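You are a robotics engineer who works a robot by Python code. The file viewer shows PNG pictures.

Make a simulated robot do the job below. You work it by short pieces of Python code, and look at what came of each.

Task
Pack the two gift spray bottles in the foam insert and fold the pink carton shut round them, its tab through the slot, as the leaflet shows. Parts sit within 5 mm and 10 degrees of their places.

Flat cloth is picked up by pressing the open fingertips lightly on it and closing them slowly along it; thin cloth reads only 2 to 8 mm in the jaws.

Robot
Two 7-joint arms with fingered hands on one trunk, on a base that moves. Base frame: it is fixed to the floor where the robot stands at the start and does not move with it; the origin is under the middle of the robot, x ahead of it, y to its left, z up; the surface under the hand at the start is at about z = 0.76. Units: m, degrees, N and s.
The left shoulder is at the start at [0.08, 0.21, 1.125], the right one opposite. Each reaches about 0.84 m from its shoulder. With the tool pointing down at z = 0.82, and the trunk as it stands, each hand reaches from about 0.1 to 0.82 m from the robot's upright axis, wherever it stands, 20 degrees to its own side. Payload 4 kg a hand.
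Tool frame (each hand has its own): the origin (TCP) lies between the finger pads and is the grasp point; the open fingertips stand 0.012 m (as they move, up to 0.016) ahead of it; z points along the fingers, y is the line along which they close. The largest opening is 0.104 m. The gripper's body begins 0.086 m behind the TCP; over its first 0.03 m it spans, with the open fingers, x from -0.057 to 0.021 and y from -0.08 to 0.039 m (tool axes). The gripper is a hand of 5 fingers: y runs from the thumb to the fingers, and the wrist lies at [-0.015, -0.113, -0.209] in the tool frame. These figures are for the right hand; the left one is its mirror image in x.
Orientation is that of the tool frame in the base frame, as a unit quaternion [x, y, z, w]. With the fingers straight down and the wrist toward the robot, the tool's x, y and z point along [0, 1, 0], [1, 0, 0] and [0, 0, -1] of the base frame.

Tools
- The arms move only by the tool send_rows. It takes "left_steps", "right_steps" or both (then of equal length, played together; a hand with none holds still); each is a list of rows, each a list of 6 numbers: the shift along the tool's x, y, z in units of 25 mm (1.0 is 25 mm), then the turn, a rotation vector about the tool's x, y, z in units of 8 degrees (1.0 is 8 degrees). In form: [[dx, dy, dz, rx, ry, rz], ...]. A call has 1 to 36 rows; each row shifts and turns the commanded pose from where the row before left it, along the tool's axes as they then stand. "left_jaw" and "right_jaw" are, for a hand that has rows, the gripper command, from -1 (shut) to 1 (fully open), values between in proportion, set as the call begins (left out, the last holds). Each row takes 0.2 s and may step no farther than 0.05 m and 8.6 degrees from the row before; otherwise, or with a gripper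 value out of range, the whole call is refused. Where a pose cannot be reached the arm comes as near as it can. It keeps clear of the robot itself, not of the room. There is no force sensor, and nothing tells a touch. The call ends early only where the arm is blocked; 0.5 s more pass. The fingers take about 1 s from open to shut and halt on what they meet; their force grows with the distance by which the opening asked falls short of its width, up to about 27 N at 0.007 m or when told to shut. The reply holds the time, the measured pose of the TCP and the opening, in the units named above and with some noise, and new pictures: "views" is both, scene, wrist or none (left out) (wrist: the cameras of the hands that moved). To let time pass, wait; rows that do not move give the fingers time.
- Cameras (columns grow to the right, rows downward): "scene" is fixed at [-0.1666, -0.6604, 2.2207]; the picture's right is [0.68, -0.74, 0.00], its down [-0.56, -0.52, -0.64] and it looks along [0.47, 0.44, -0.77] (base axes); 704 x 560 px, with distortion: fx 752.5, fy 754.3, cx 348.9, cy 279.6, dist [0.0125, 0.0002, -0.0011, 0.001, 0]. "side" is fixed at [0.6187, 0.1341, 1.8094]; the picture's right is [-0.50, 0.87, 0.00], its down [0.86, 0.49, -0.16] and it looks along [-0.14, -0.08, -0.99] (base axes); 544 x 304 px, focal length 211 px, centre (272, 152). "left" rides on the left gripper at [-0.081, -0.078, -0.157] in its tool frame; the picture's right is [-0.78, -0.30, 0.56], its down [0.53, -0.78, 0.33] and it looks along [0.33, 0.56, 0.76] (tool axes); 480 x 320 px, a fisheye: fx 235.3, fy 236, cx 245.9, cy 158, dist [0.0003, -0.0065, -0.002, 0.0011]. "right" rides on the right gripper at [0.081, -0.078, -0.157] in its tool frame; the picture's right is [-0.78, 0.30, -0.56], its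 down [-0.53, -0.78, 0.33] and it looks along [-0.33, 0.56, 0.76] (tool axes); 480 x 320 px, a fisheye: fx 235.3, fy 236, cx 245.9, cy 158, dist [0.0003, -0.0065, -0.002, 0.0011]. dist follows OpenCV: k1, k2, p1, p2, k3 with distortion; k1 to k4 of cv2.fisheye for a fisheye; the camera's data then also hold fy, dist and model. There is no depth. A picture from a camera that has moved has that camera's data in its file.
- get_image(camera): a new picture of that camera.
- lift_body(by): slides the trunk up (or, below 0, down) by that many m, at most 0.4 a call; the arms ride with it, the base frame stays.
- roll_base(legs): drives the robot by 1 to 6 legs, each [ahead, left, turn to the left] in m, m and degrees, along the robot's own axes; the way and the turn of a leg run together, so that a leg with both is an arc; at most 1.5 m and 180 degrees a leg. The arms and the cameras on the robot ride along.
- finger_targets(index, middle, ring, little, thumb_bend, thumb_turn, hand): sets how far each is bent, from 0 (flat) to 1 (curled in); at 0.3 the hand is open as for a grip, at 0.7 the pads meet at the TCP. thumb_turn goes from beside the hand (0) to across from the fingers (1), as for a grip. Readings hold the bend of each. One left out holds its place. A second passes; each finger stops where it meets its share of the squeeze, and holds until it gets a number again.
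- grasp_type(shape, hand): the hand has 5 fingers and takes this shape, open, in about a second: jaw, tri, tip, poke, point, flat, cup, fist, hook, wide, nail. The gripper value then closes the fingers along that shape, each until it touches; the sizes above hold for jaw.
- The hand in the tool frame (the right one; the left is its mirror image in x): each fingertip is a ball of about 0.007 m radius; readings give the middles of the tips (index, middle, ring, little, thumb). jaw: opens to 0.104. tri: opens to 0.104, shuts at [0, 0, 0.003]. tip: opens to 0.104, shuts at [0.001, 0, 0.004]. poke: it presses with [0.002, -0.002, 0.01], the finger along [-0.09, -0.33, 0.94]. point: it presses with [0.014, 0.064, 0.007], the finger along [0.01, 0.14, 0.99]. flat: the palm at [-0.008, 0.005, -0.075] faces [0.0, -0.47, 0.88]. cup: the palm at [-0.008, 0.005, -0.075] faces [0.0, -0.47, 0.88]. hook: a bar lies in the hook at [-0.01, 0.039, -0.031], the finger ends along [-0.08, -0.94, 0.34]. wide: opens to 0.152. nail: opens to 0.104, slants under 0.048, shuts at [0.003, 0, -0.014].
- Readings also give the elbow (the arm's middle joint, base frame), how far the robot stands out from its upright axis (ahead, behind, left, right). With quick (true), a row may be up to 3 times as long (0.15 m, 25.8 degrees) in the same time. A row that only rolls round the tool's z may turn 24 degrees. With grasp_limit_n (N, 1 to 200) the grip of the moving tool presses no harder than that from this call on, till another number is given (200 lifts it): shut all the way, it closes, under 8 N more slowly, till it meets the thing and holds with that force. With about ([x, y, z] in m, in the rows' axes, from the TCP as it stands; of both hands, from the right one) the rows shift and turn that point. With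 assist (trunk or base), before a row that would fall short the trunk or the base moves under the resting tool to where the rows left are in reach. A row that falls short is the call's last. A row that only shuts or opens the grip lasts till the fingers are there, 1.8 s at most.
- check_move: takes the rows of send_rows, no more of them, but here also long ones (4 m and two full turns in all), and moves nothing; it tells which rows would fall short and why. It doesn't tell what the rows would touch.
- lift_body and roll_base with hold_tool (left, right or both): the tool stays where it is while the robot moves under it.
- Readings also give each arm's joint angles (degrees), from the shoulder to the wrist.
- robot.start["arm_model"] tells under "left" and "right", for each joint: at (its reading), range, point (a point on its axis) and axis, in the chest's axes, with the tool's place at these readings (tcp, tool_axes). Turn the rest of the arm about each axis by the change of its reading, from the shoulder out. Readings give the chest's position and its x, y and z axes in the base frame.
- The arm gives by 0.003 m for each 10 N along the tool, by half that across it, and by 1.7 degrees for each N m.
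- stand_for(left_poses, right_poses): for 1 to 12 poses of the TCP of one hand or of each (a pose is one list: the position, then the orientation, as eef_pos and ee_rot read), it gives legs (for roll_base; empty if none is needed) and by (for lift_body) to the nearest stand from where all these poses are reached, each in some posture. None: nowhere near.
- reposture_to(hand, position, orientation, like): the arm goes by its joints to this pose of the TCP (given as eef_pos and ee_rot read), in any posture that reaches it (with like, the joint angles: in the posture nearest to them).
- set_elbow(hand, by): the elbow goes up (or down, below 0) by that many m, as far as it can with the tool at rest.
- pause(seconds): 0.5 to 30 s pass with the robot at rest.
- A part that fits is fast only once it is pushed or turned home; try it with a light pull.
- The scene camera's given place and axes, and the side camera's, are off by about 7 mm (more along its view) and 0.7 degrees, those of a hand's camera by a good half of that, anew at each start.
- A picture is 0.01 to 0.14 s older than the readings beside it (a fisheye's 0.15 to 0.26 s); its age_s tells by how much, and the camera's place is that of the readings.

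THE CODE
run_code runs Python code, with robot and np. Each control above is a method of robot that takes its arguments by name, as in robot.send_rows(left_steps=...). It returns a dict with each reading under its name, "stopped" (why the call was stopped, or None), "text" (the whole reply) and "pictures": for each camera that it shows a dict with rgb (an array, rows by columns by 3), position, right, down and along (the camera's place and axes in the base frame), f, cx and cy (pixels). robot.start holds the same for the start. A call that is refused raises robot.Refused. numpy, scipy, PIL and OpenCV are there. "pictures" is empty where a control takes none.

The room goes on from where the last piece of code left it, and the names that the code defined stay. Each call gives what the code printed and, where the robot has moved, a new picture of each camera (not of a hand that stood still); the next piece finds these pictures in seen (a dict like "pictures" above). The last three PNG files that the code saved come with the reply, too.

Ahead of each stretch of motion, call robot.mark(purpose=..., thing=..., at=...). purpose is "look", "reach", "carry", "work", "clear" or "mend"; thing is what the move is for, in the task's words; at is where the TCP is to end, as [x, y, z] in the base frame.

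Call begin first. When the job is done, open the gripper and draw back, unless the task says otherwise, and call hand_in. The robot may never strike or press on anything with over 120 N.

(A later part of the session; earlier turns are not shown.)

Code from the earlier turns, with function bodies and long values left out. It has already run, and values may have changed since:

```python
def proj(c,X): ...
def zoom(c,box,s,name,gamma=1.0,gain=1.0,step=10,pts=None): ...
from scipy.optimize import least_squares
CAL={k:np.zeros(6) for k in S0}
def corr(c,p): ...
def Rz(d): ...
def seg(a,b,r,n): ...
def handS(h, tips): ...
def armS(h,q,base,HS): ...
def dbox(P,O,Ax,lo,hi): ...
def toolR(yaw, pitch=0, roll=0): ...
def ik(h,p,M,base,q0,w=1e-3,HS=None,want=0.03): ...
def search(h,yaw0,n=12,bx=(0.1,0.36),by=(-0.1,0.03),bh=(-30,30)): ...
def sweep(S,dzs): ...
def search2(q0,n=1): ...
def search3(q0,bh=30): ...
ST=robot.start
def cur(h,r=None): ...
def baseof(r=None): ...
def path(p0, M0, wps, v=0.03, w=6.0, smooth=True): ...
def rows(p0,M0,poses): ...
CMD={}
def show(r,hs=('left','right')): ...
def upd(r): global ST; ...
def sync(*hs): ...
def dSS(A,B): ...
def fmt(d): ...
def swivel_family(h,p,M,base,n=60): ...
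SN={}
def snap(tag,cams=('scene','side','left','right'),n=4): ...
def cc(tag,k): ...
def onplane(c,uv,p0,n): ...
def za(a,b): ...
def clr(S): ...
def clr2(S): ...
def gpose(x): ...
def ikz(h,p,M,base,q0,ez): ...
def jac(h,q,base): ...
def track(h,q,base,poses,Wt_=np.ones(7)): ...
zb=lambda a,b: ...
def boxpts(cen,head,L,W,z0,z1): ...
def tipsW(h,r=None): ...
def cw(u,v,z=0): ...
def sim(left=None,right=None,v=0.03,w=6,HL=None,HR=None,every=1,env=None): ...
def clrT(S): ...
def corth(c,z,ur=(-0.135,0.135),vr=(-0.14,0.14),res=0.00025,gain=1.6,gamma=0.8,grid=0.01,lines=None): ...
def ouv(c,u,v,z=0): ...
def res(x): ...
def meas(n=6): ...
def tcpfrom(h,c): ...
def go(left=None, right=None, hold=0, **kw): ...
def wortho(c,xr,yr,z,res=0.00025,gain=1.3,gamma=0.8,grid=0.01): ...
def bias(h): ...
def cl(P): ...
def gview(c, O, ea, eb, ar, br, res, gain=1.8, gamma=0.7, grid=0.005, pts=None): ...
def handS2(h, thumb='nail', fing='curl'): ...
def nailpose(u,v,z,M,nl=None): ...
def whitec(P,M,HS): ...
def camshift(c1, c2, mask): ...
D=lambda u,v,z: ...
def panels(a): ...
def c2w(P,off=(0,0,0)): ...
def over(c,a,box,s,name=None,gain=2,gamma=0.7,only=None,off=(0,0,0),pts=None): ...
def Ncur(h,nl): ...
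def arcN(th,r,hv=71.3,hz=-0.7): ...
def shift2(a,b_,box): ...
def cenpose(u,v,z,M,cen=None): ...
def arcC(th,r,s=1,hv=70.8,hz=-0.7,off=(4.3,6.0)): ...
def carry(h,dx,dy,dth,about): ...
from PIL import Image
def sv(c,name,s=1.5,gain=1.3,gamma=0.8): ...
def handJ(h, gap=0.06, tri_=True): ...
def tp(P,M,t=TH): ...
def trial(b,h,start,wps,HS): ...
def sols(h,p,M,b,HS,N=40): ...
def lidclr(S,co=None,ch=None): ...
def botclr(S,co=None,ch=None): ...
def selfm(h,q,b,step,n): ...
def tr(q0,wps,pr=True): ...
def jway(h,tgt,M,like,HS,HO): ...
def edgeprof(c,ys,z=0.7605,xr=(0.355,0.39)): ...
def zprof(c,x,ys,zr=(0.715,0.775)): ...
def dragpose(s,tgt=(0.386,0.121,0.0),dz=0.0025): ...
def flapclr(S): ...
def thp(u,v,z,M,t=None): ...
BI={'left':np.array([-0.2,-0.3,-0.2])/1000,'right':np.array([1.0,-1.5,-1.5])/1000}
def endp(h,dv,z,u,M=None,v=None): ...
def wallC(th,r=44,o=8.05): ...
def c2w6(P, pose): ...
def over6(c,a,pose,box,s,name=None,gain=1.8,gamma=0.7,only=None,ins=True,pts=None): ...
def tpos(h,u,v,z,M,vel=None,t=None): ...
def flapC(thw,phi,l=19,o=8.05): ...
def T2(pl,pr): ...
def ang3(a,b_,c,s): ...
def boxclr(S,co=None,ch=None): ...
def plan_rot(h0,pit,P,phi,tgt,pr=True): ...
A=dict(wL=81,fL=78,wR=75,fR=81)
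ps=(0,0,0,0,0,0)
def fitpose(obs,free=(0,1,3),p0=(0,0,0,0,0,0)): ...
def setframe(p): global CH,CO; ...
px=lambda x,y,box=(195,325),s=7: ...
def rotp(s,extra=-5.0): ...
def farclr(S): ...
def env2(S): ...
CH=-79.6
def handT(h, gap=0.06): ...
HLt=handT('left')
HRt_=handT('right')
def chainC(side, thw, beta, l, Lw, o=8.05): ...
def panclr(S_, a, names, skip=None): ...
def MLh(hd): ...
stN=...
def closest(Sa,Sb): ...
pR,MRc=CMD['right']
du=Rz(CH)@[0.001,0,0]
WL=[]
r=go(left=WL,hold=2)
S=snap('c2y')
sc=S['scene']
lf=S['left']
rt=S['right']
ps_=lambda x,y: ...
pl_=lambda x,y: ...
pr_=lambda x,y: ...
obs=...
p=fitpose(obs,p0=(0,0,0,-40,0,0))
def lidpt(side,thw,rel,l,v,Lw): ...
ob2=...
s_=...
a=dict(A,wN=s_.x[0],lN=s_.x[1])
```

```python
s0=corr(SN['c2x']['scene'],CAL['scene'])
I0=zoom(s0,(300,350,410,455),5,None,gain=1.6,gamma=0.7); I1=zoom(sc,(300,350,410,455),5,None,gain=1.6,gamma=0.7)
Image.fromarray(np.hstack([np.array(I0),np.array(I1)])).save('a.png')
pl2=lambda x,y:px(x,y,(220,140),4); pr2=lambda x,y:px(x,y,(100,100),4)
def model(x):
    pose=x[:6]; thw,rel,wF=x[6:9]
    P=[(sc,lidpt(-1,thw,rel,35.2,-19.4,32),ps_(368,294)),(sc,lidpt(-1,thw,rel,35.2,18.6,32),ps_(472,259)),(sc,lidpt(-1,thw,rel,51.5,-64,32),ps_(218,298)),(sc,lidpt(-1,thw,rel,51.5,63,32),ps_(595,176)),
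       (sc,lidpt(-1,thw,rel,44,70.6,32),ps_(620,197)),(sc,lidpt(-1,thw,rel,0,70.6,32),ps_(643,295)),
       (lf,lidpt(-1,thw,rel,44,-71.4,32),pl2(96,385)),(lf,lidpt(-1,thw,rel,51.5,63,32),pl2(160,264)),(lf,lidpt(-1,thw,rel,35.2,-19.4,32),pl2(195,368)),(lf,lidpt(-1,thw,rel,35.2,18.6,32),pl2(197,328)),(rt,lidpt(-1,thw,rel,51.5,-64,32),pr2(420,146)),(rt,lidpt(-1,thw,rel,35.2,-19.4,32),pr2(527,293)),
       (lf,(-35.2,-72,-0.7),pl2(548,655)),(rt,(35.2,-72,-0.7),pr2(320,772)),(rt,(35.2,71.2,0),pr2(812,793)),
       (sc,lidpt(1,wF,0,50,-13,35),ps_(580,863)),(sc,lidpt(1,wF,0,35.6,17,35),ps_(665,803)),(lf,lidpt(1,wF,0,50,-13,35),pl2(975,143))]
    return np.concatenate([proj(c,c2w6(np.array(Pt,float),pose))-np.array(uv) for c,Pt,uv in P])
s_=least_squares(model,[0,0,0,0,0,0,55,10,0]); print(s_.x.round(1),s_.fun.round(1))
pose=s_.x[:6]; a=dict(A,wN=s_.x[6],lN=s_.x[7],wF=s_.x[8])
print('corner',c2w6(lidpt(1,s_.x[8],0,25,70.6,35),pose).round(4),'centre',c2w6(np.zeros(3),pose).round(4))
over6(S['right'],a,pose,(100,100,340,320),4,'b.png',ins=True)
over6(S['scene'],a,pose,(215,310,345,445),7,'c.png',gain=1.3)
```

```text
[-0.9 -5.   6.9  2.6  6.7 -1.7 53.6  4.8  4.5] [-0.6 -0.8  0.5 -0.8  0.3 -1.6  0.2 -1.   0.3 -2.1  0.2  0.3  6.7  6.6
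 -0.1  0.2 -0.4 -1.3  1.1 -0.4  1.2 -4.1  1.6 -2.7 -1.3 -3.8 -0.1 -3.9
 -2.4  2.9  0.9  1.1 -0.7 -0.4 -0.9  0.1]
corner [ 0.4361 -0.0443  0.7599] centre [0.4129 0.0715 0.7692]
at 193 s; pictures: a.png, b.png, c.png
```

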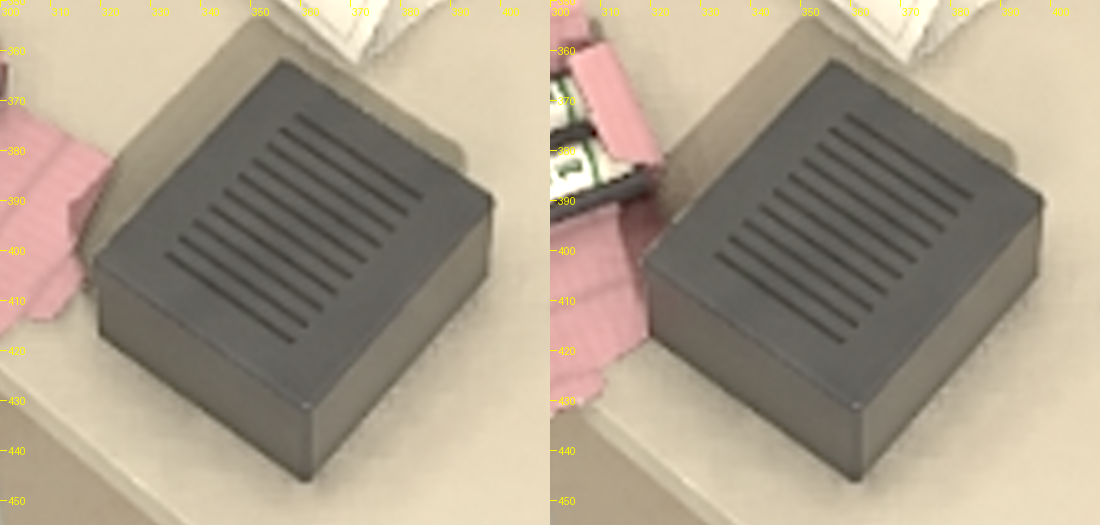

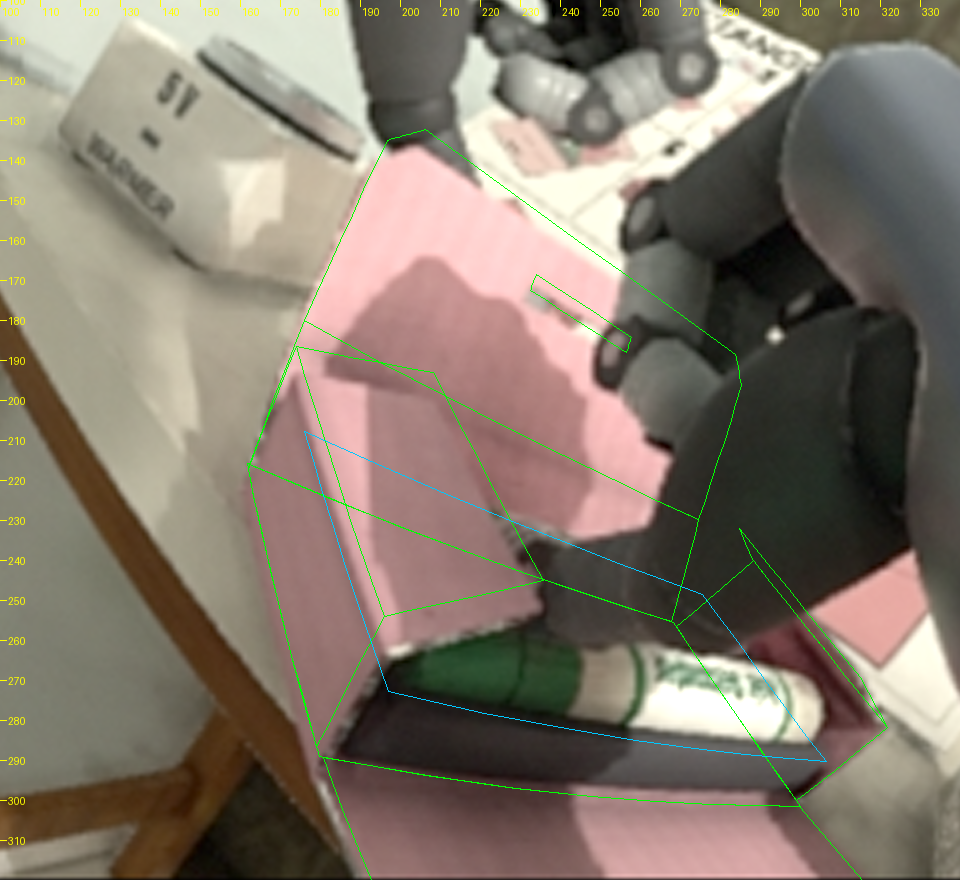

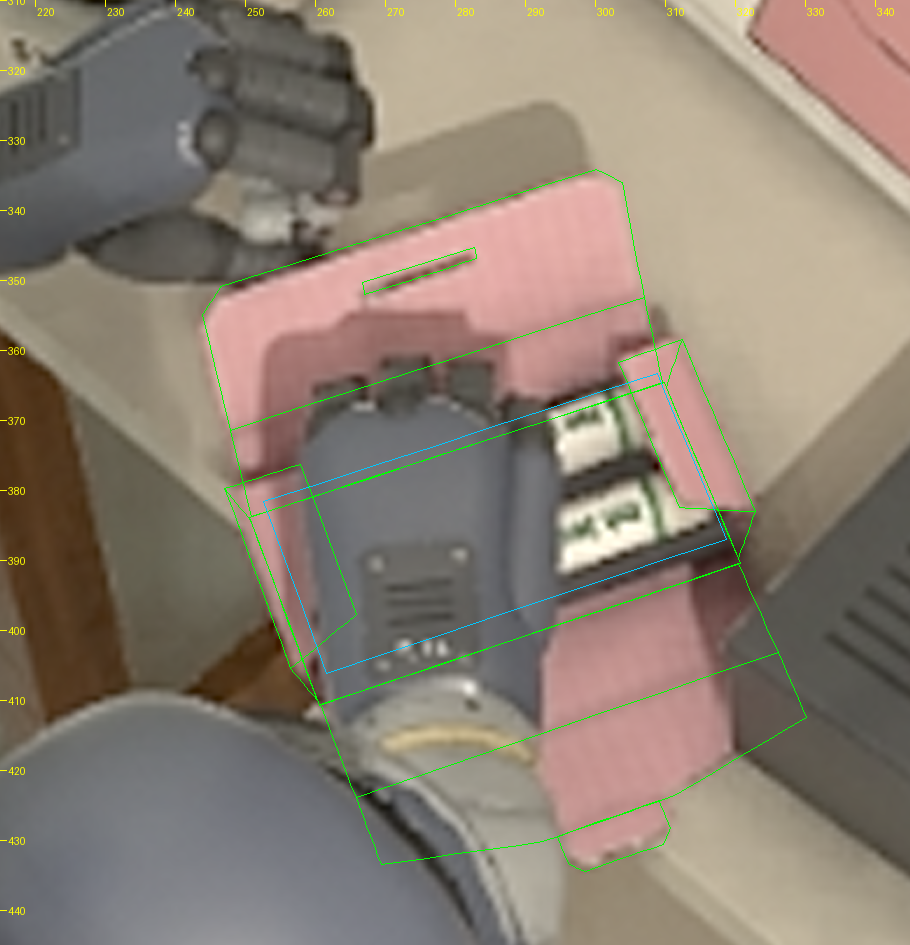

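```python
setframe(pose)
tl=cl(tipsW('left'))[4]; tr_=cl(tipsW('right'))[4]; print(tl.round(1),tr_.round(1),bias('left').round(4),bias('right').round(4))
BI['left']=np.array([-0.3,-0.7,2.5])/1000
Ml=CMD['left'][1]
WL=[]
for th,hd in((46,-40),(33,-38),(21,-36)):
    du_,z_=wallC(th,67); WL.append(tpos('left',-35.2-du_,tl[1],z_,MLh(hd),0.013))
pR,MRc=CMD['right']
MH=toolR(42,-68)
WR=[(pR+[0,0,0.013],MRc,0.007),tpos('right',17,-12,44,MH,0.012)]
sim(left=WL,right=WR,HL=HLt,HR=HRt_,env=clrT)
robot.mark(purpose='mend',thing='slot wall of the pink carton',at=list(map(float,WL[-1][0])))
r=go(left=WL,quiet=True)
r=go(right=WR,hold=2,w=7)
for h in('left','right'): print(h,cl(tipsW(h))[4].round(1))
S=snap('c2z')
a=dict(A,wN=23,lN=0)
over6(S['right'],a,ps,(60,100,340,320),3.6,'b.png',ins=True)
over6(S['left'],a,ps,(200,80,480,300),3.7,'a.png',ins=False)
over6(S['scene'],a,ps,(215,310,345,445),7,'c.png',gain=1.3)
```

```text
CO [0.4129 0.0715 0.    ] CH -115.45
[-71.7 -13.2  65.2] [ -0.5 -31.4  31.8] [-0.0001 -0.0007  0.005 ] [-0.0006  0.0002  0.0025]
left q [  16.   -5.    3.   73.  111.  -68. -118.] err 0.0 elbow [0.015 0.191 0.902] {'wy': 0.079, 'white': 0.014, 'table': 0.006}
right q [-86. -22.  30.  83.  35.  44. -21.] err 0.0 elbow [ 0.094 -0.339  0.929] {'power': 0.033, 'table': 0.026}
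7 rows; between arms 0.04 at end 0.098
left 7 rows; err mm [0.9 1.4 3.3] deg [-0.1  0.4 -0.3]
right 7 rows; err mm [-1.1 -0.4  0.3] deg [-0.2 -0.4  0.2]
t 195.8 stopped None base [-0.    -0.007  5.641  1.202]
right [0.4019, 0.0691, 0.8434] [0.334, 0.758, 0.511, 0.23] gap 0.0383 q [-86.6, -22.7, 30.2, 83.1, 35.2, 44.3, -21.5] elbow [0.0948, -0.3432, 0.9321]
left [-105.1  -14.    15.9]
right [ 17.2 -12.5  45.3]
at 196 s; pictures: scene, right, left, side, b.png, a.png, c.png
```

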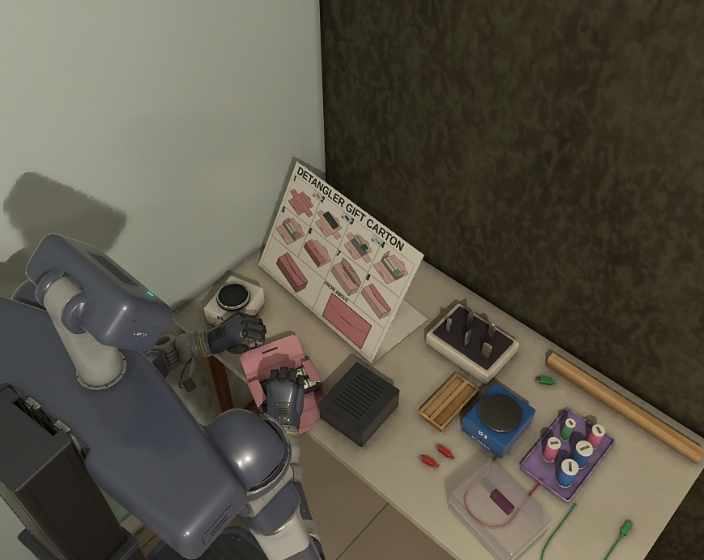

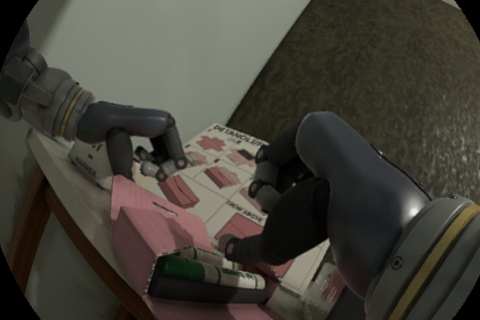

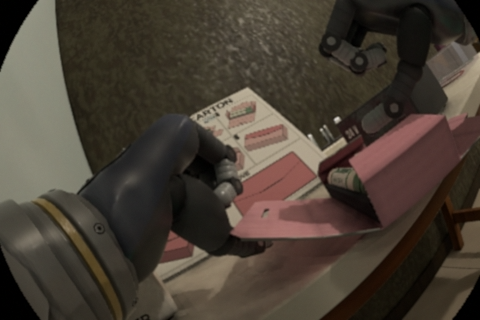

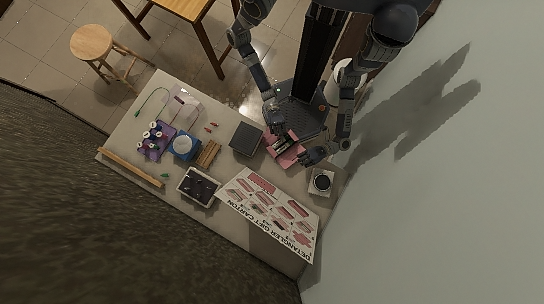

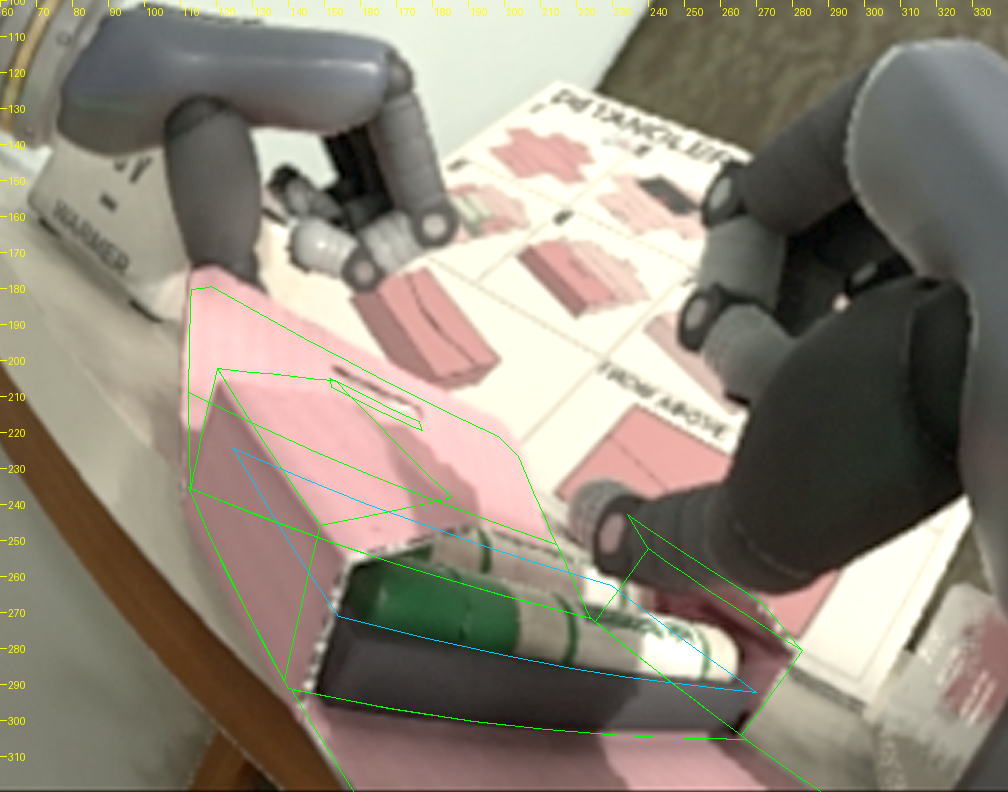

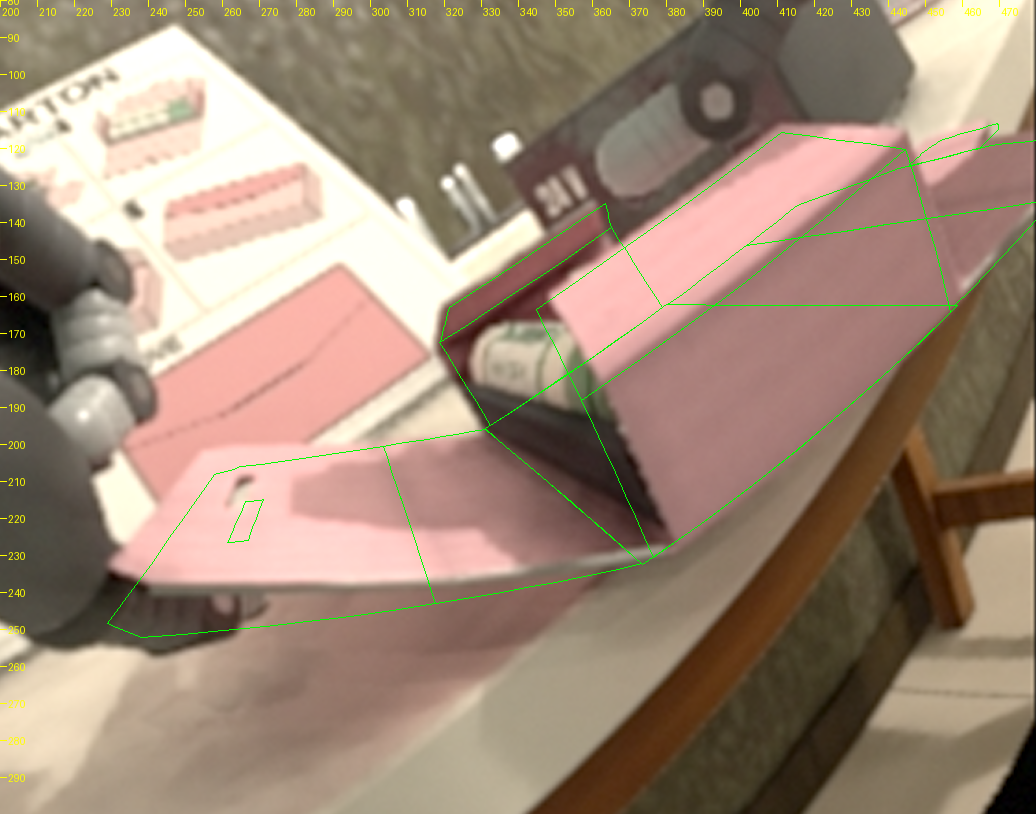

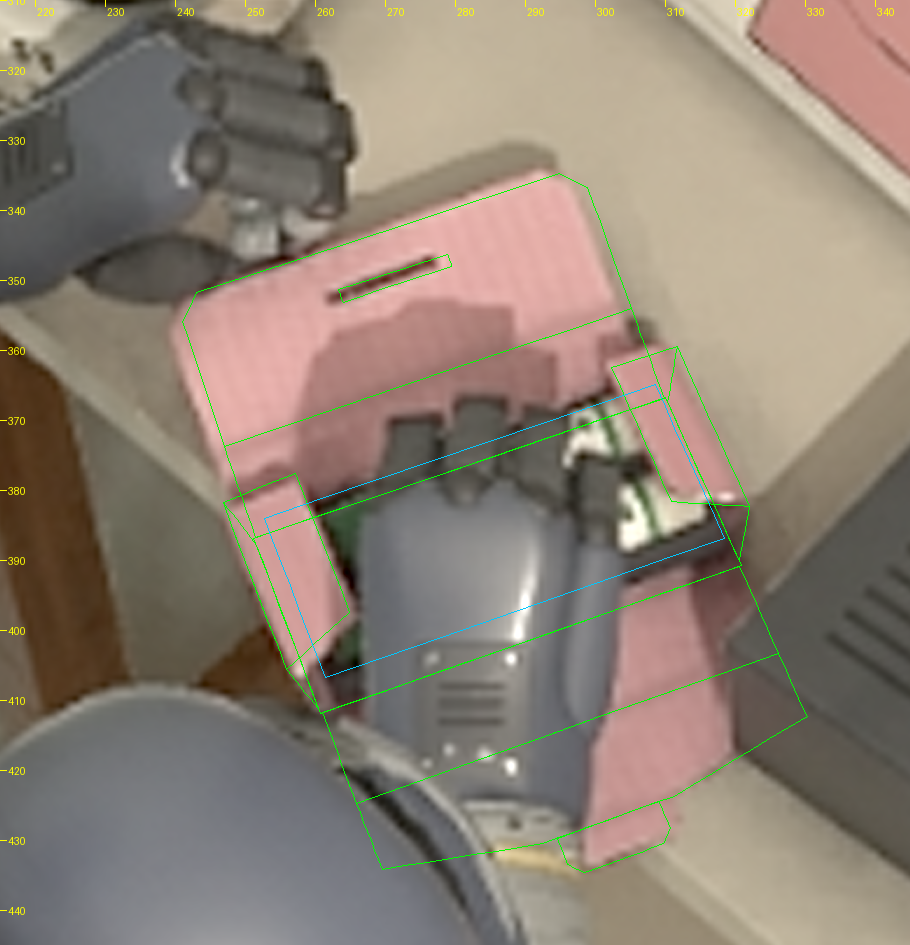

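```python
setframe(np.array([1.5,-0.5,0,0,0,0]))
MH=CMD['right'][1]; BI['right']=np.array([-0.8,-0.4,0.5])/1000; BI['left']=np.array([0.4,0.4,3.0])/1000
WR=[tpos('right',13,-12,33,MH,0.007),tpos('right',13,-12,25.5,MH,0.004)]
stN=[(34,45,33,-38,0.012),(52,64,30,-44,0.013),(72,85,27,-50,0.013),(90,104,25,-54,0.011),(94,120,23.5,-55,0.007),(94,136,22,-55,0.007)]
WL=[]
for thw,be,l,hd,vel in stN:
    u_,z_=chainC(-1,thw,be,l,32); WL.append(tpos('left',u_,-13,z_,MLh(hd),vel))
b=baseof(); qr=track('right',ST['right_joint angles'],b,WR and [w_[:2] for w_ in WR])[-1]; SR=armS('right',qr,b,HRt_); ql=ST['left_joint angles']
for w_,s_ in zip(WL,stN):
    ql=track('left',ql,b,[w_[:2]]*2)[-1]; SL=armS('left',ql,b,HLt); a=dict(A,wN=s_[0],lN=s_[1]-s_[0])
    print(ql.round(0),{k:round(float(x),3) for k,x in clrT(SL).items() if x<0.04},closest(SL,SR),panclr(SL,a,['lN']),panclr(SR,a,['lN','fR']))
```

```text
CO [0.4118 0.0704 0.    ] CH -115.45
[  15.   -6.    3.   77.  109.  -67. -115.] {'white': 0.032, 'table': 0.025} (np.float64(0.078), array([-82., -10., 110.]), array([ 12., -20., 103.])) {'lN': -9.0} {'fR': 24.2, 'lN': 66.5}
[  15.   -5.    3.   79.  106.  -71. -111.] {'table': 0.038} (np.float64(0.064), array([-68., -15., 115.]), array([ 12., -20., 103.])) {'lN': 0.3} {'fR': 24.2, 'lN': 59.3}
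[  14.   -4.    3.   79.  104.  -75. -108.] {} (np.float64(0.046), array([-50., -19., 115.]), array([ 12., -20., 103.])) {'lN': -0.1} {'fR': 24.2, 'lN': 49.6}
[  13.   -4.    2.   79.  103.  -77. -107.] {} (np.float64(0.029), array([-32., -19., 116.]), array([ 12., -20., 103.])) {'lN': -0.9} {'fR': 24.2, 'lN': 30.9}
[  12.   -4.    1.   79.  103.  -77. -107.] {} (np.float64(0.02), array([-23., -20., 114.]), array([ 12., -20., 103.])) {'lN': -1.6} {'fR': 24.2, 'lN': 18.3}
[  12.   -5.    1.   79.  104.  -76. -108.] {} (np.float64(0.014), array([-18., -20., 111.]), array([ 12., -20., 103.])) {'lN': -2.2} {'fR': 24.2, 'lN': 11.2}
at 196 s; pictures: none, as the robot has not moved
```

```python
stN=[(34,45,33,-45,0.012),(52,64,30,-52,0.013),(72,85,27,-58,0.013),(90,104,25,-62,0.011),(94,120,23.5,-62,0.007),(94,134,22,-62,0.007)]
WL=[]
for thw,be,l,hd,vel in stN:
    u_,z_=chainC(-1,thw,be,l,32); WL.append(tpos('left',u_,-11,z_,MLh(hd),vel))
sim(left=WL,right=WR,HL=HLt,HR=HRt_,env=clrT)
robot.mark(purpose='work',thing='slot wall and slot lid of the pink carton',at=list(map(float,WL[-1][0])))
r=go(right=WR,quiet=True); print(ST['right_fingertips'][4],cl(tipsW('right'))[4].round(1))
r=go(left=WL[:4],hold=2)
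for h in('left','right'): print(h,ST[h+'_fingertips'][4],cl(tipsW(h))[4].round(1))
S=snap('c3a')
a=dict(A,wN=90,lN=14)
over6(S['right'],a,ps,(60,80,340,320),3.5,'b.png',ins=True)
over6(S['left'],a,ps,(200,120,480,320),3.8,'a.png',ins=False)
```

```text
left q [  12.    1.    1.   74.  101.  -84. -106.] err 0.0 elbow [0.042 0.205 0.902] {'wy': 0.066, 'white': 0.02, 'table': 0.016}
right q [-89. -20.  33.  77.  33.  47. -18.] err 0.0 elbow [ 0.096 -0.328  0.927] {'power': 0.026, 'table': 0.018}
11 rows; between arms 0.016 at end 0.016
right 4 rows; err mm [-1.5 -0.9  2.5] deg [-0.1 -0.5  0.1]
[0.0004, -0.0324, 0.0032] [ 11.4 -11.6  32.5]
left 10 rows; err mm [-0.  -0.   2.8] deg [ 0.1  0.2 -0.3]
t 199.4 stopped None base [ 0.    -0.008  5.641  1.203]
left [0.4253, 0.0951, 0.8545] [0.833, 0.206, 0.122, 0.499] gap 0.0393 q [13.2, 2.2, 2.2, 74.7, 100.1, -85.5, -103.9] elbow [0.0489, 0.2044, 0.9022]
left [0.002, -0.0378, 0.0031] [-38.8  -9.4  57.4]
right [0.0004, -0.0324, 0.0032] [ 11.4 -11.6  32.4]
at 199 s; pictures: scene, right, left, side, b.png, a.png
```

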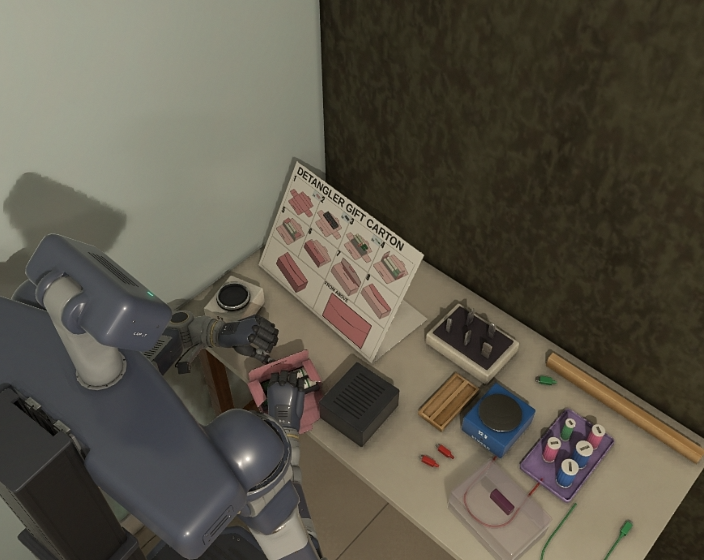

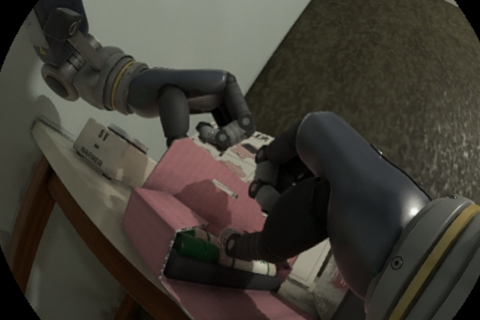

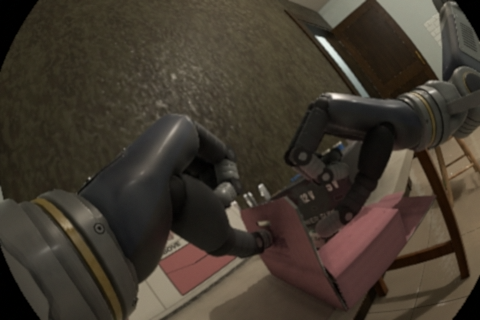

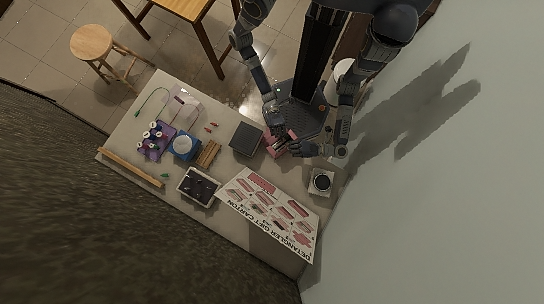

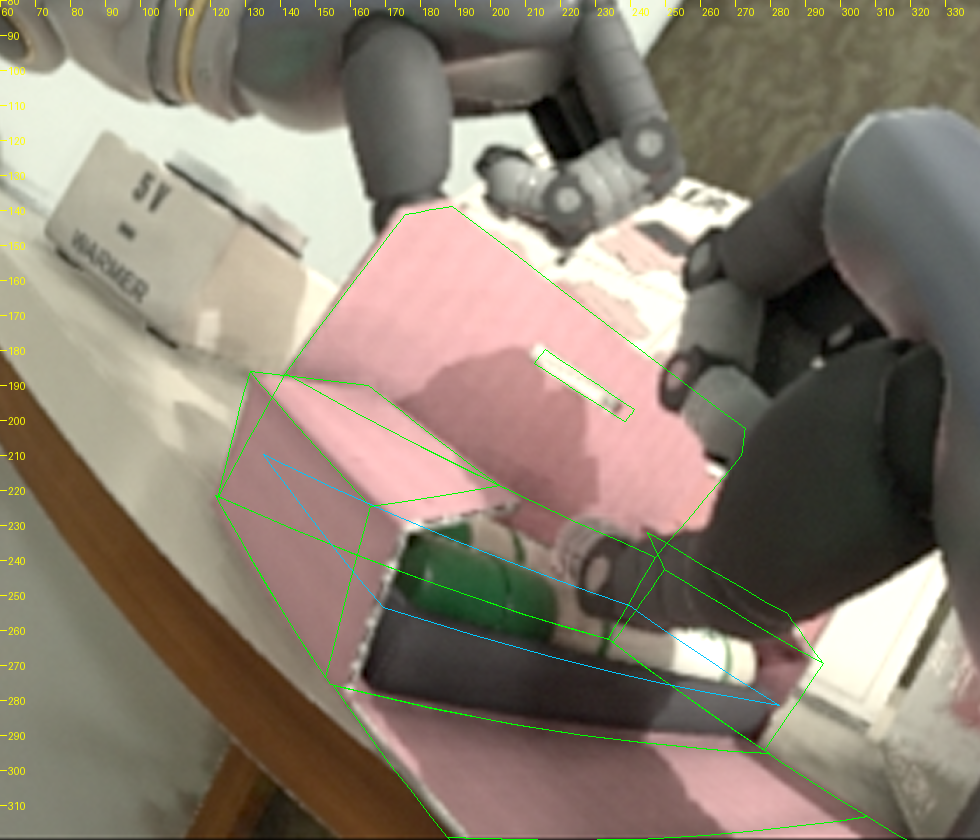

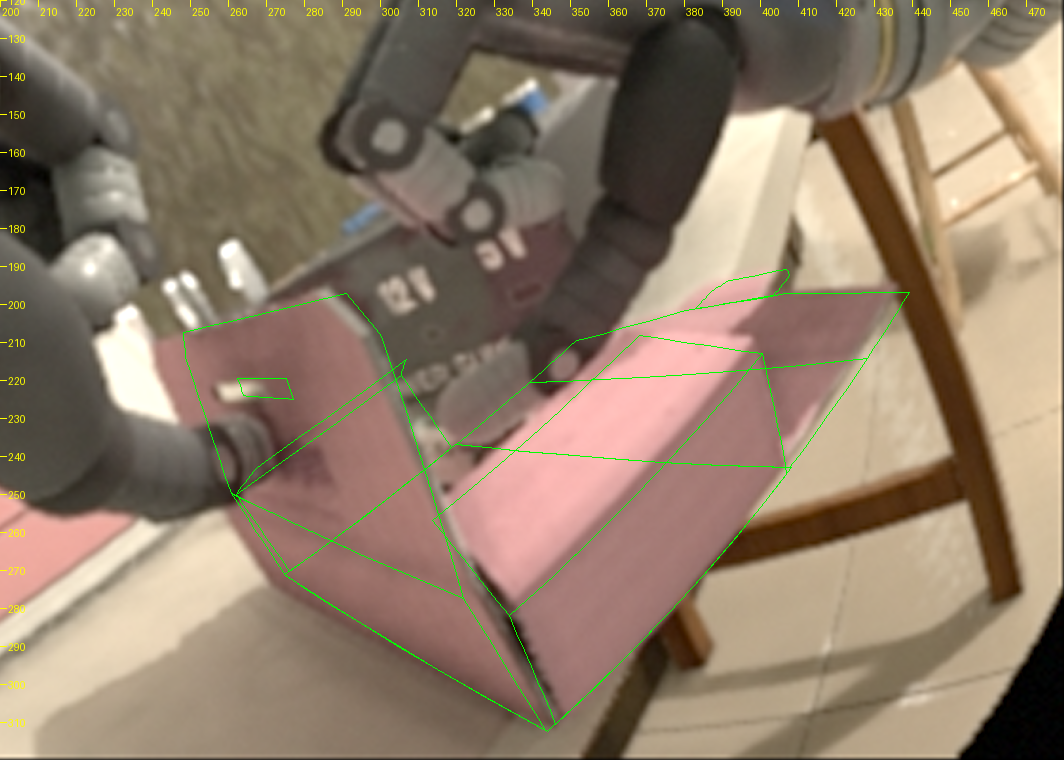

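```python
WL=[]
for thw,be,l,hd,vel in[(94,120,23.5,-62,0.006),(94,134,22,-62,0.006),(90,146,21,-62,0.005)]:
    u_,z_=chainC(-1,thw,be,l,32); WL.append(tpos('left',u_,-11,z_,MLh(hd),vel)); print(round(u_,1),round(z_,1))
r=go(left=WL,hold=2)
for h in('left','right'): print(h,ST[h+'_fingertips'][4],cl(tipsW(h))[4].round(1))
S=snap('c3b')
a=dict(A,wN=90,lN=56); ps=(0,2.5,0,0,0,0)
over6(S['right'],a,ps,(100,120,320,320),4.5,'b.png',ins=True,only=['wN','lN','lN1','fR','wR','wF'])
over6(S['left'],a,ps,(220,160,440,320),4.8,'a.png',ins=False,only=['wN','lN','lN1','fR','wR','wF'])
```

```text
-28.2 55.6
-23.5 52.6
-22.3 49.7
left 6 rows; err mm [-0.4  2.5  5. ] deg [ 0.3  0.1 -0.1]
t 200.7 stopped None base [-0.    -0.007  5.647  1.203]
left [0.4186, 0.0844, 0.849] [0.833, 0.207, 0.124, 0.497] gap 0.0386 q [12.3, 0.4, 1.6, 75.7, 100.4, -84.0, -105.3] elbow [0.0426, 0.2033, 0.9]
left [0.0043, -0.0363, 0.0031] [-27.7  -8.9  53.3]
right [0.0004, -0.0324, 0.0032] [ 11.3 -11.8  32.4]
at 201 s; pictures: scene, left, side, b.png, a.png
```

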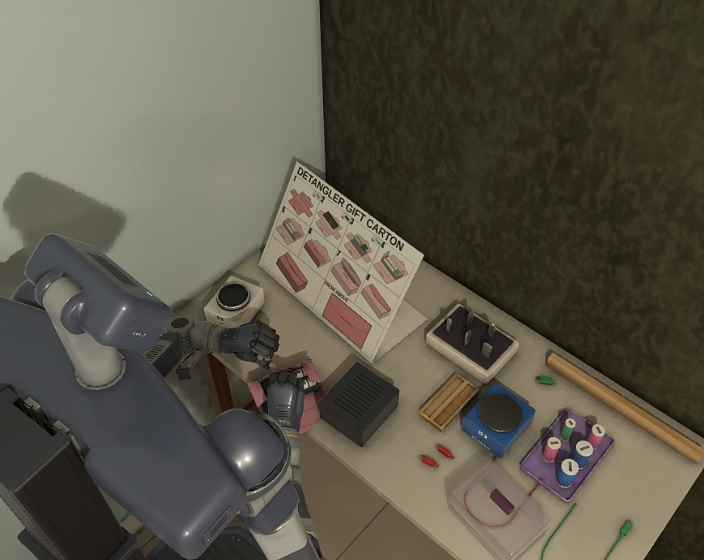

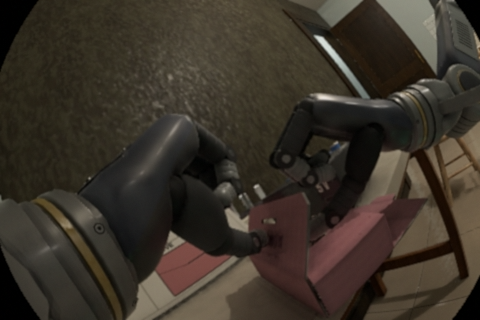

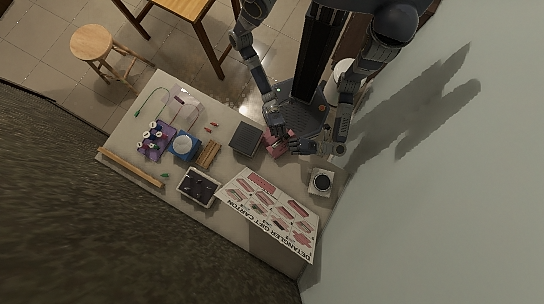

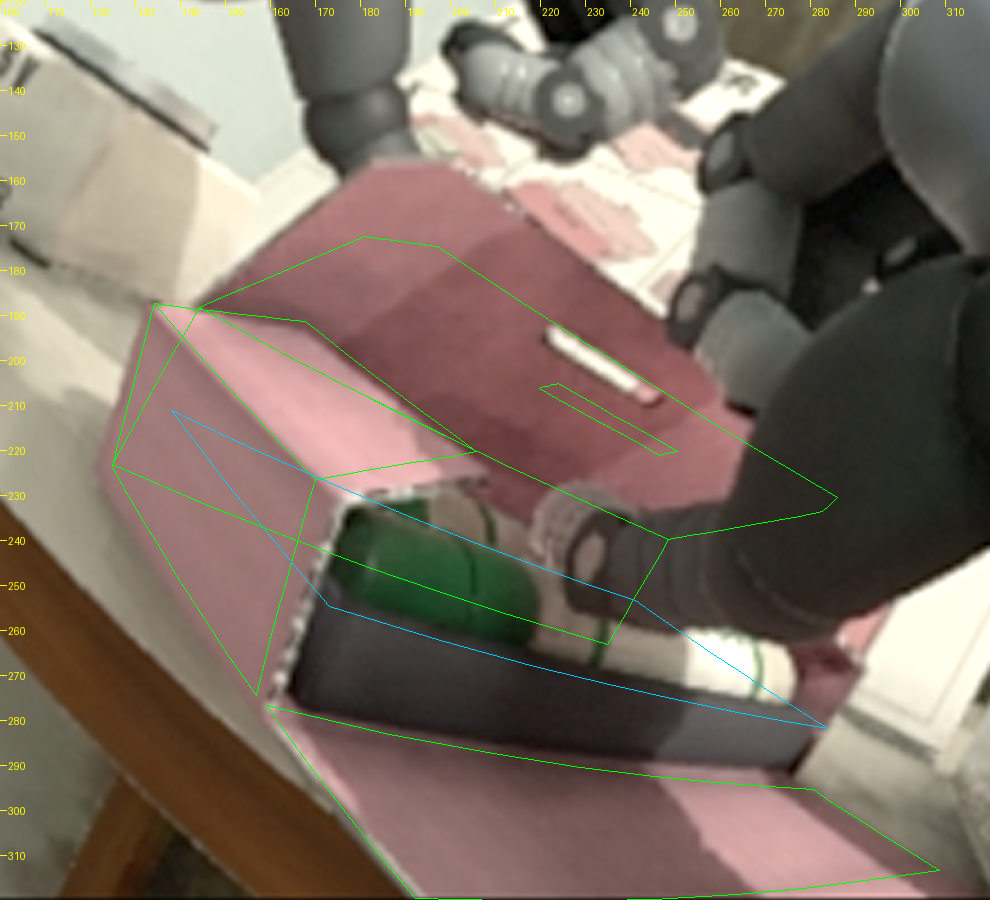

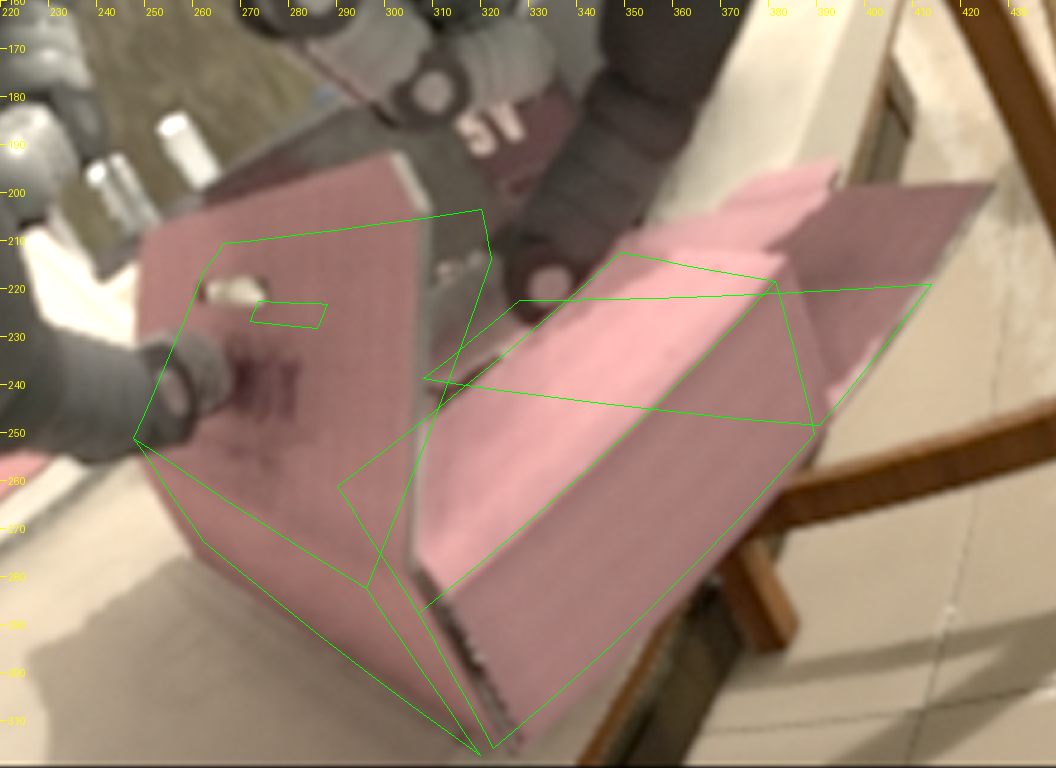

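```python
WL=[]
for thw,be,l,dz,vel in[(76,148,22,-1,0.005),(62,165,22,-2.5,0.005),(50,163,22,-3,0.005),(39,159,22,-3,0.005)]:
    u_,z_=chainC(-1,thw,be,l,32); WL.append(tpos('left',u_,-11,z_+dz,MLh(-62),vel)); print(round(u_,1),round(z_+dz,1))
r=go(left=WL[:2],hold=2)
for h in('left','right'): print(h,ST[h+'_fingertips'][4],cl(tipsW(h))[4].round(1))
S=snap('c3c')
a=dict(A,wN=62,lN=102,wL=84,fL=92,wR=78,fR=98); ps=(0,2.5,0,0,0,0)
over6(S['right'],a,ps,(100,120,320,320),4.5,'b.png',ins=True,only=['wN','lN','lN1','fR','wR','wF'])
over6(S['left'],a,ps,(220,160,440,320),4.8,'a.png',ins=False,only=['wN','lN','lN1','fR','wR','wF'])
```

```text
-28.6 47.8
-31.1 38.5
-37.1 34.9
-42.4 31.8
left 6 rows; err mm [0.  1.8 5.5] deg [ 0.2  0.1 -0.1]
t 202.2 stopped None base [-0.    -0.007  5.647  1.203]
left [0.4228, 0.0916, 0.8383] [0.833, 0.207, 0.124, 0.498] gap 0.036 q [12.9, 2.0, 2.1, 71.8, 100.5, -85.6, -107.2] elbow [0.0494, 0.2032, 0.901]
left [0.0037, -0.0311, 0.0036] [-33.8  -6.2  46.9]
right [0.0004, -0.0324, 0.0032] [ 11.3 -11.8  32.5]
at 202 s; pictures: scene, left, side, b.png, a.png
```

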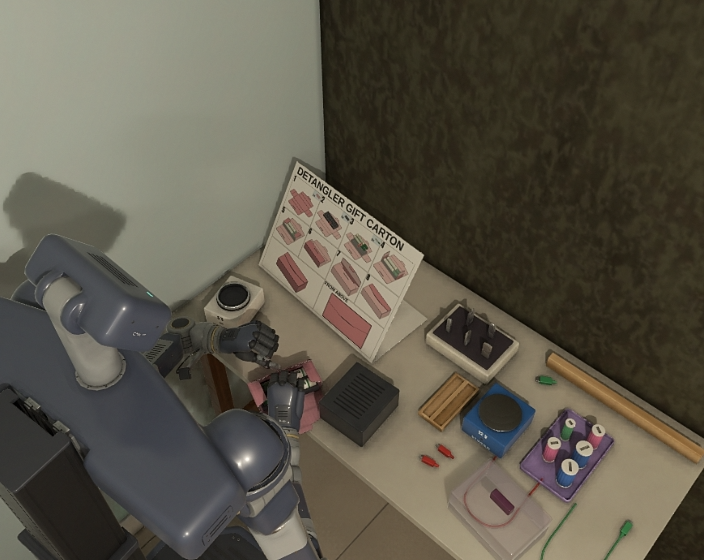

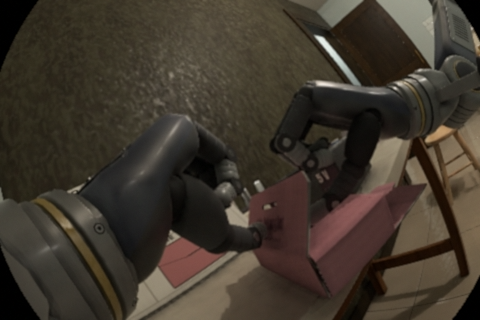

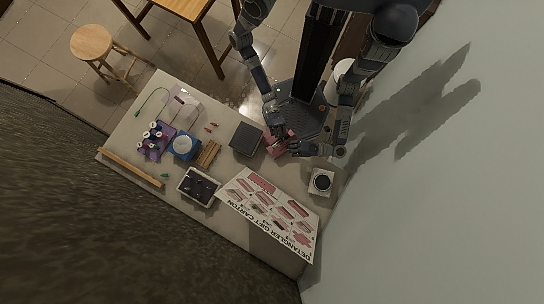

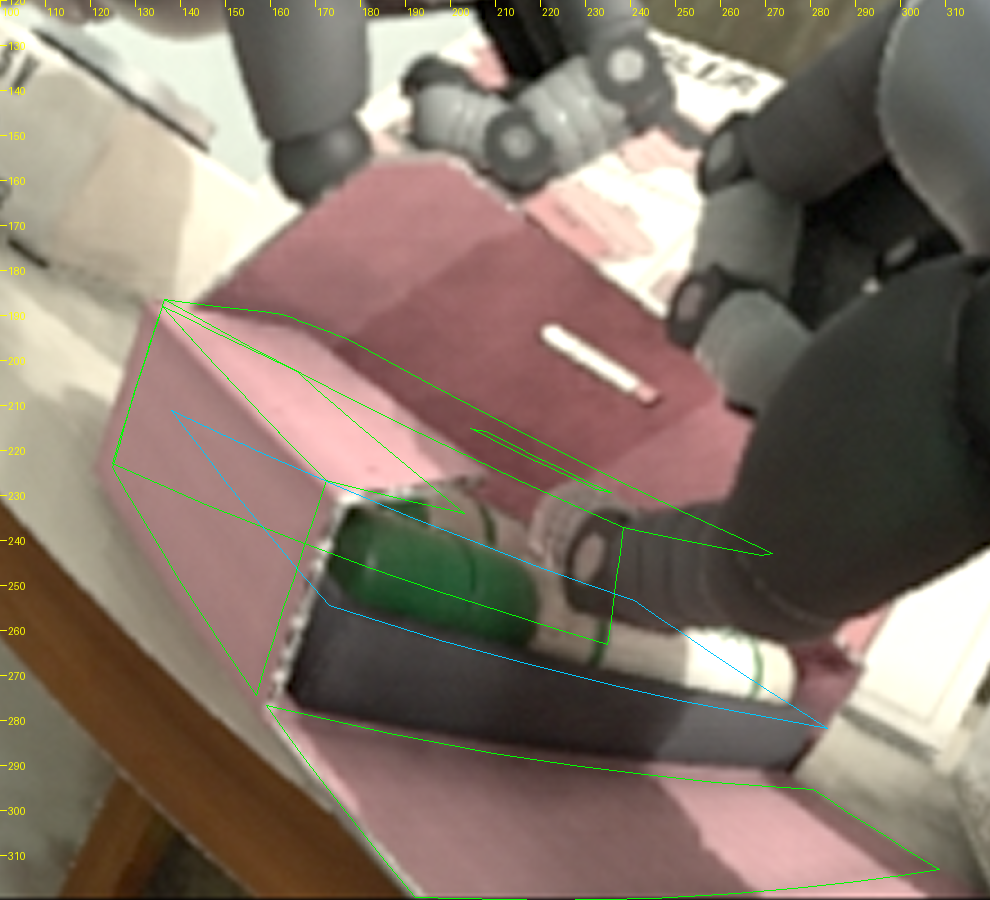

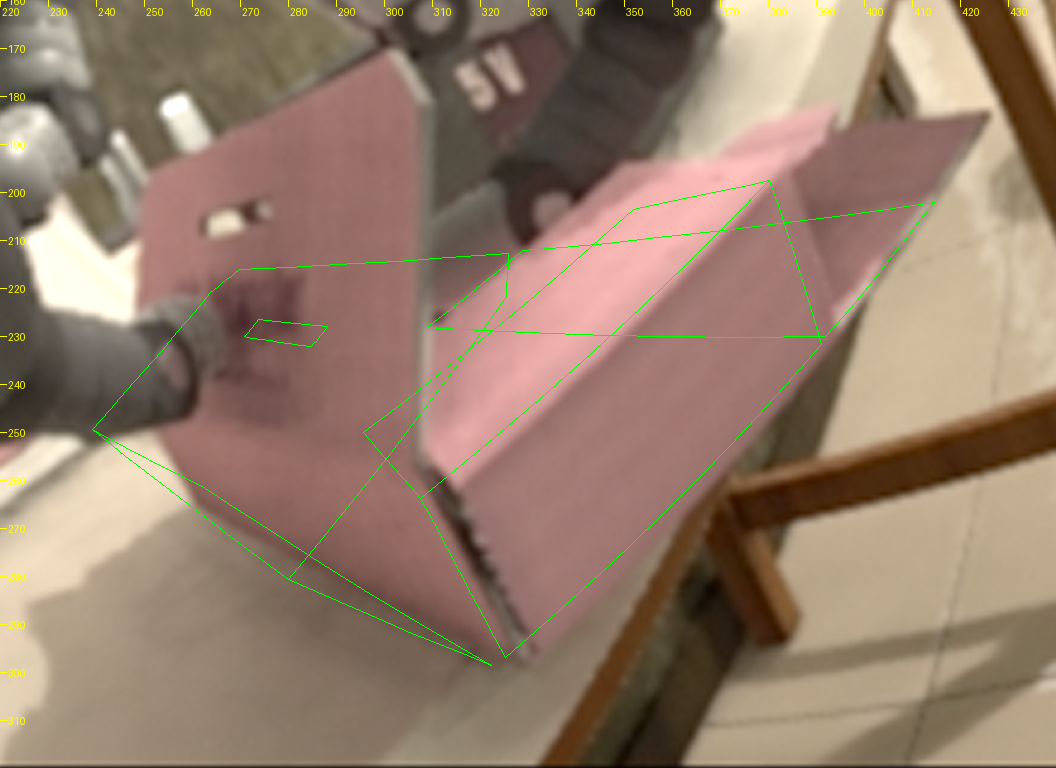

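```python
setframe(np.array([0,2.5,0,0,0,0])); ps=(0,0,0,0,0,0)
BI['left']=np.array([0.0,1.0,3.0])/1000
Mn=MLh(-62)
pts=[(-42,-12,47),(-40,-25,60),chainC(-1,88,110,42,32)[:1]+(-45,)+chainC(-1,88,110,42,32)[1:],chainC(-1,90,120,49,32)[:1]+(-48,)+chainC(-1,90,120,49,32)[1:]]
print(np.round(pts,1))
WL=[tpos('left',*p_,Mn,0.008) for p_ in pts]
b=baseof(); SR=armS('right',ST['right_joint angles'],b,HRt_); ql=ST['left_joint angles']
for p_ in pts+[(-7,-48,80),(-4,-48,70),(-2,-48,60),(-3,-48,48),(-10,-48,45)]:
    ql=track('left',ql,b,[tpos('left',*p_,Mn)]*2)[-1]; SL=armS('left',ql,b,HLt); print(np.round(p_),ql.round(0),closest(SL,SR))
```

```text
CO [0.414  0.0693 0.    ] CH -115.45
[[-42.  -12.   47. ]
 [-40.  -25.   60. ]
 [-29.5 -45.   73.5]
 [-17.7 -48.   77.8]]
[-42 -12  47] [  13.    4.    2.   70.  100.  -86. -107.] (np.float64(0.033), array([-35., -15., 114.]), array([ 14., -25., 107.]))
[-40 -25  60] [  14.    1.    3.   75.  100.  -87. -104.] (np.float64(0.034), array([-33., -28., 127.]), array([ 14., -25., 107.]))
[-30. -45.  74.] [  15.   -3.    4.   82.  100.  -88. -102.] (np.float64(0.036), array([-25., -51., 132.]), array([ 14., -25., 107.]))
[-18. -48.  78.] [  14.   -5.    3.   84.  100.  -87. -101.] (np.float64(0.029), array([-17., -48.,  75.]), array([ 20., -28.,  90.]))
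[ -7 -48  80] [  14.   -7.    2.   86.  100.  -85. -101.] (np.float64(0.02), array([ -6., -48.,  77.]), array([ 23., -29.,  82.]))
[ -4 -48  70] [  13.   -7.    2.   84.  101.  -85. -103.] (np.float64(0.02), array([ -3., -48.,  67.]), array([ 23., -29.,  82.]))
[ -2 -48  60] [  13.   -7.    2.   82.  101.  -85. -105.] (np.float64(0.016), array([  3., -54., 119.]), array([ 14., -25., 107.]))
[ -3 -48  48] [  13.   -6.    2.   79.  101.  -86. -108.] (np.float64(0.011), array([  7., -48., 123.]), array([ 14., -25., 107.]))
[-10 -48  45] [  14.   -5.    2.   78.  101.  -87. -108.] (np.float64(0.012), array([ -0., -48., 120.]), array([ 14., -25., 107.]))
at 202 s; pictures: none, as the robot has not moved
```

```python
pts=[(-42,-12,47),(-41,-27,60),(-31,-48,73),(-19,-51,78)]
WL=[tpos('left',*p_,Mn,0.008) for p_ in pts]
robot.mark(purpose='mend',thing='slot lid of the pink carton',at=list(map(float,WL[-1][0])))
r=go(left=WL,hold=2)
for h in('left','right'): print(h,ST[h+'_fingertips'][4],cl(tipsW(h))[4].round(1))
S=snap('c3d')
a=dict(A,wN=90,lN=29)
over6(S['right'],a,ps,(100,100,320,320),4.3,'b.png',ins=True,only=['wN','lN','lN1','fR','wR','wF'])
over6(S['left'],a,ps,(220,180,400,320),5.8,'a.png',ins=False,only=['wN','lN','lN1','fR','wR','wF'],pts=proj(S['left'],tipsW('left')[4:]))
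```

```text
left 13 rows; err mm [0.4 0.3 1.4] deg [ 0.   0.3 -0.1]
t 205.0 stopped None base [-0.    -0.008  5.641  1.203]
left [0.3846, 0.0947, 0.8736] [0.832, 0.208, 0.122, 0.499] gap 0.0394 q [14.6, -5.6, 3.6, 85.7, 99.8, -87.6, -100.2] elbow [0.0091, 0.1917, 0.9042]
left [0.0009, -0.0395, 0.0034] [-20.2 -49.6  74.9]
right [0.0004, -0.0324, 0.0032] [ 11.4 -14.   32.4]
at 205 s; pictures: scene, left, side, b.png, a.png
```

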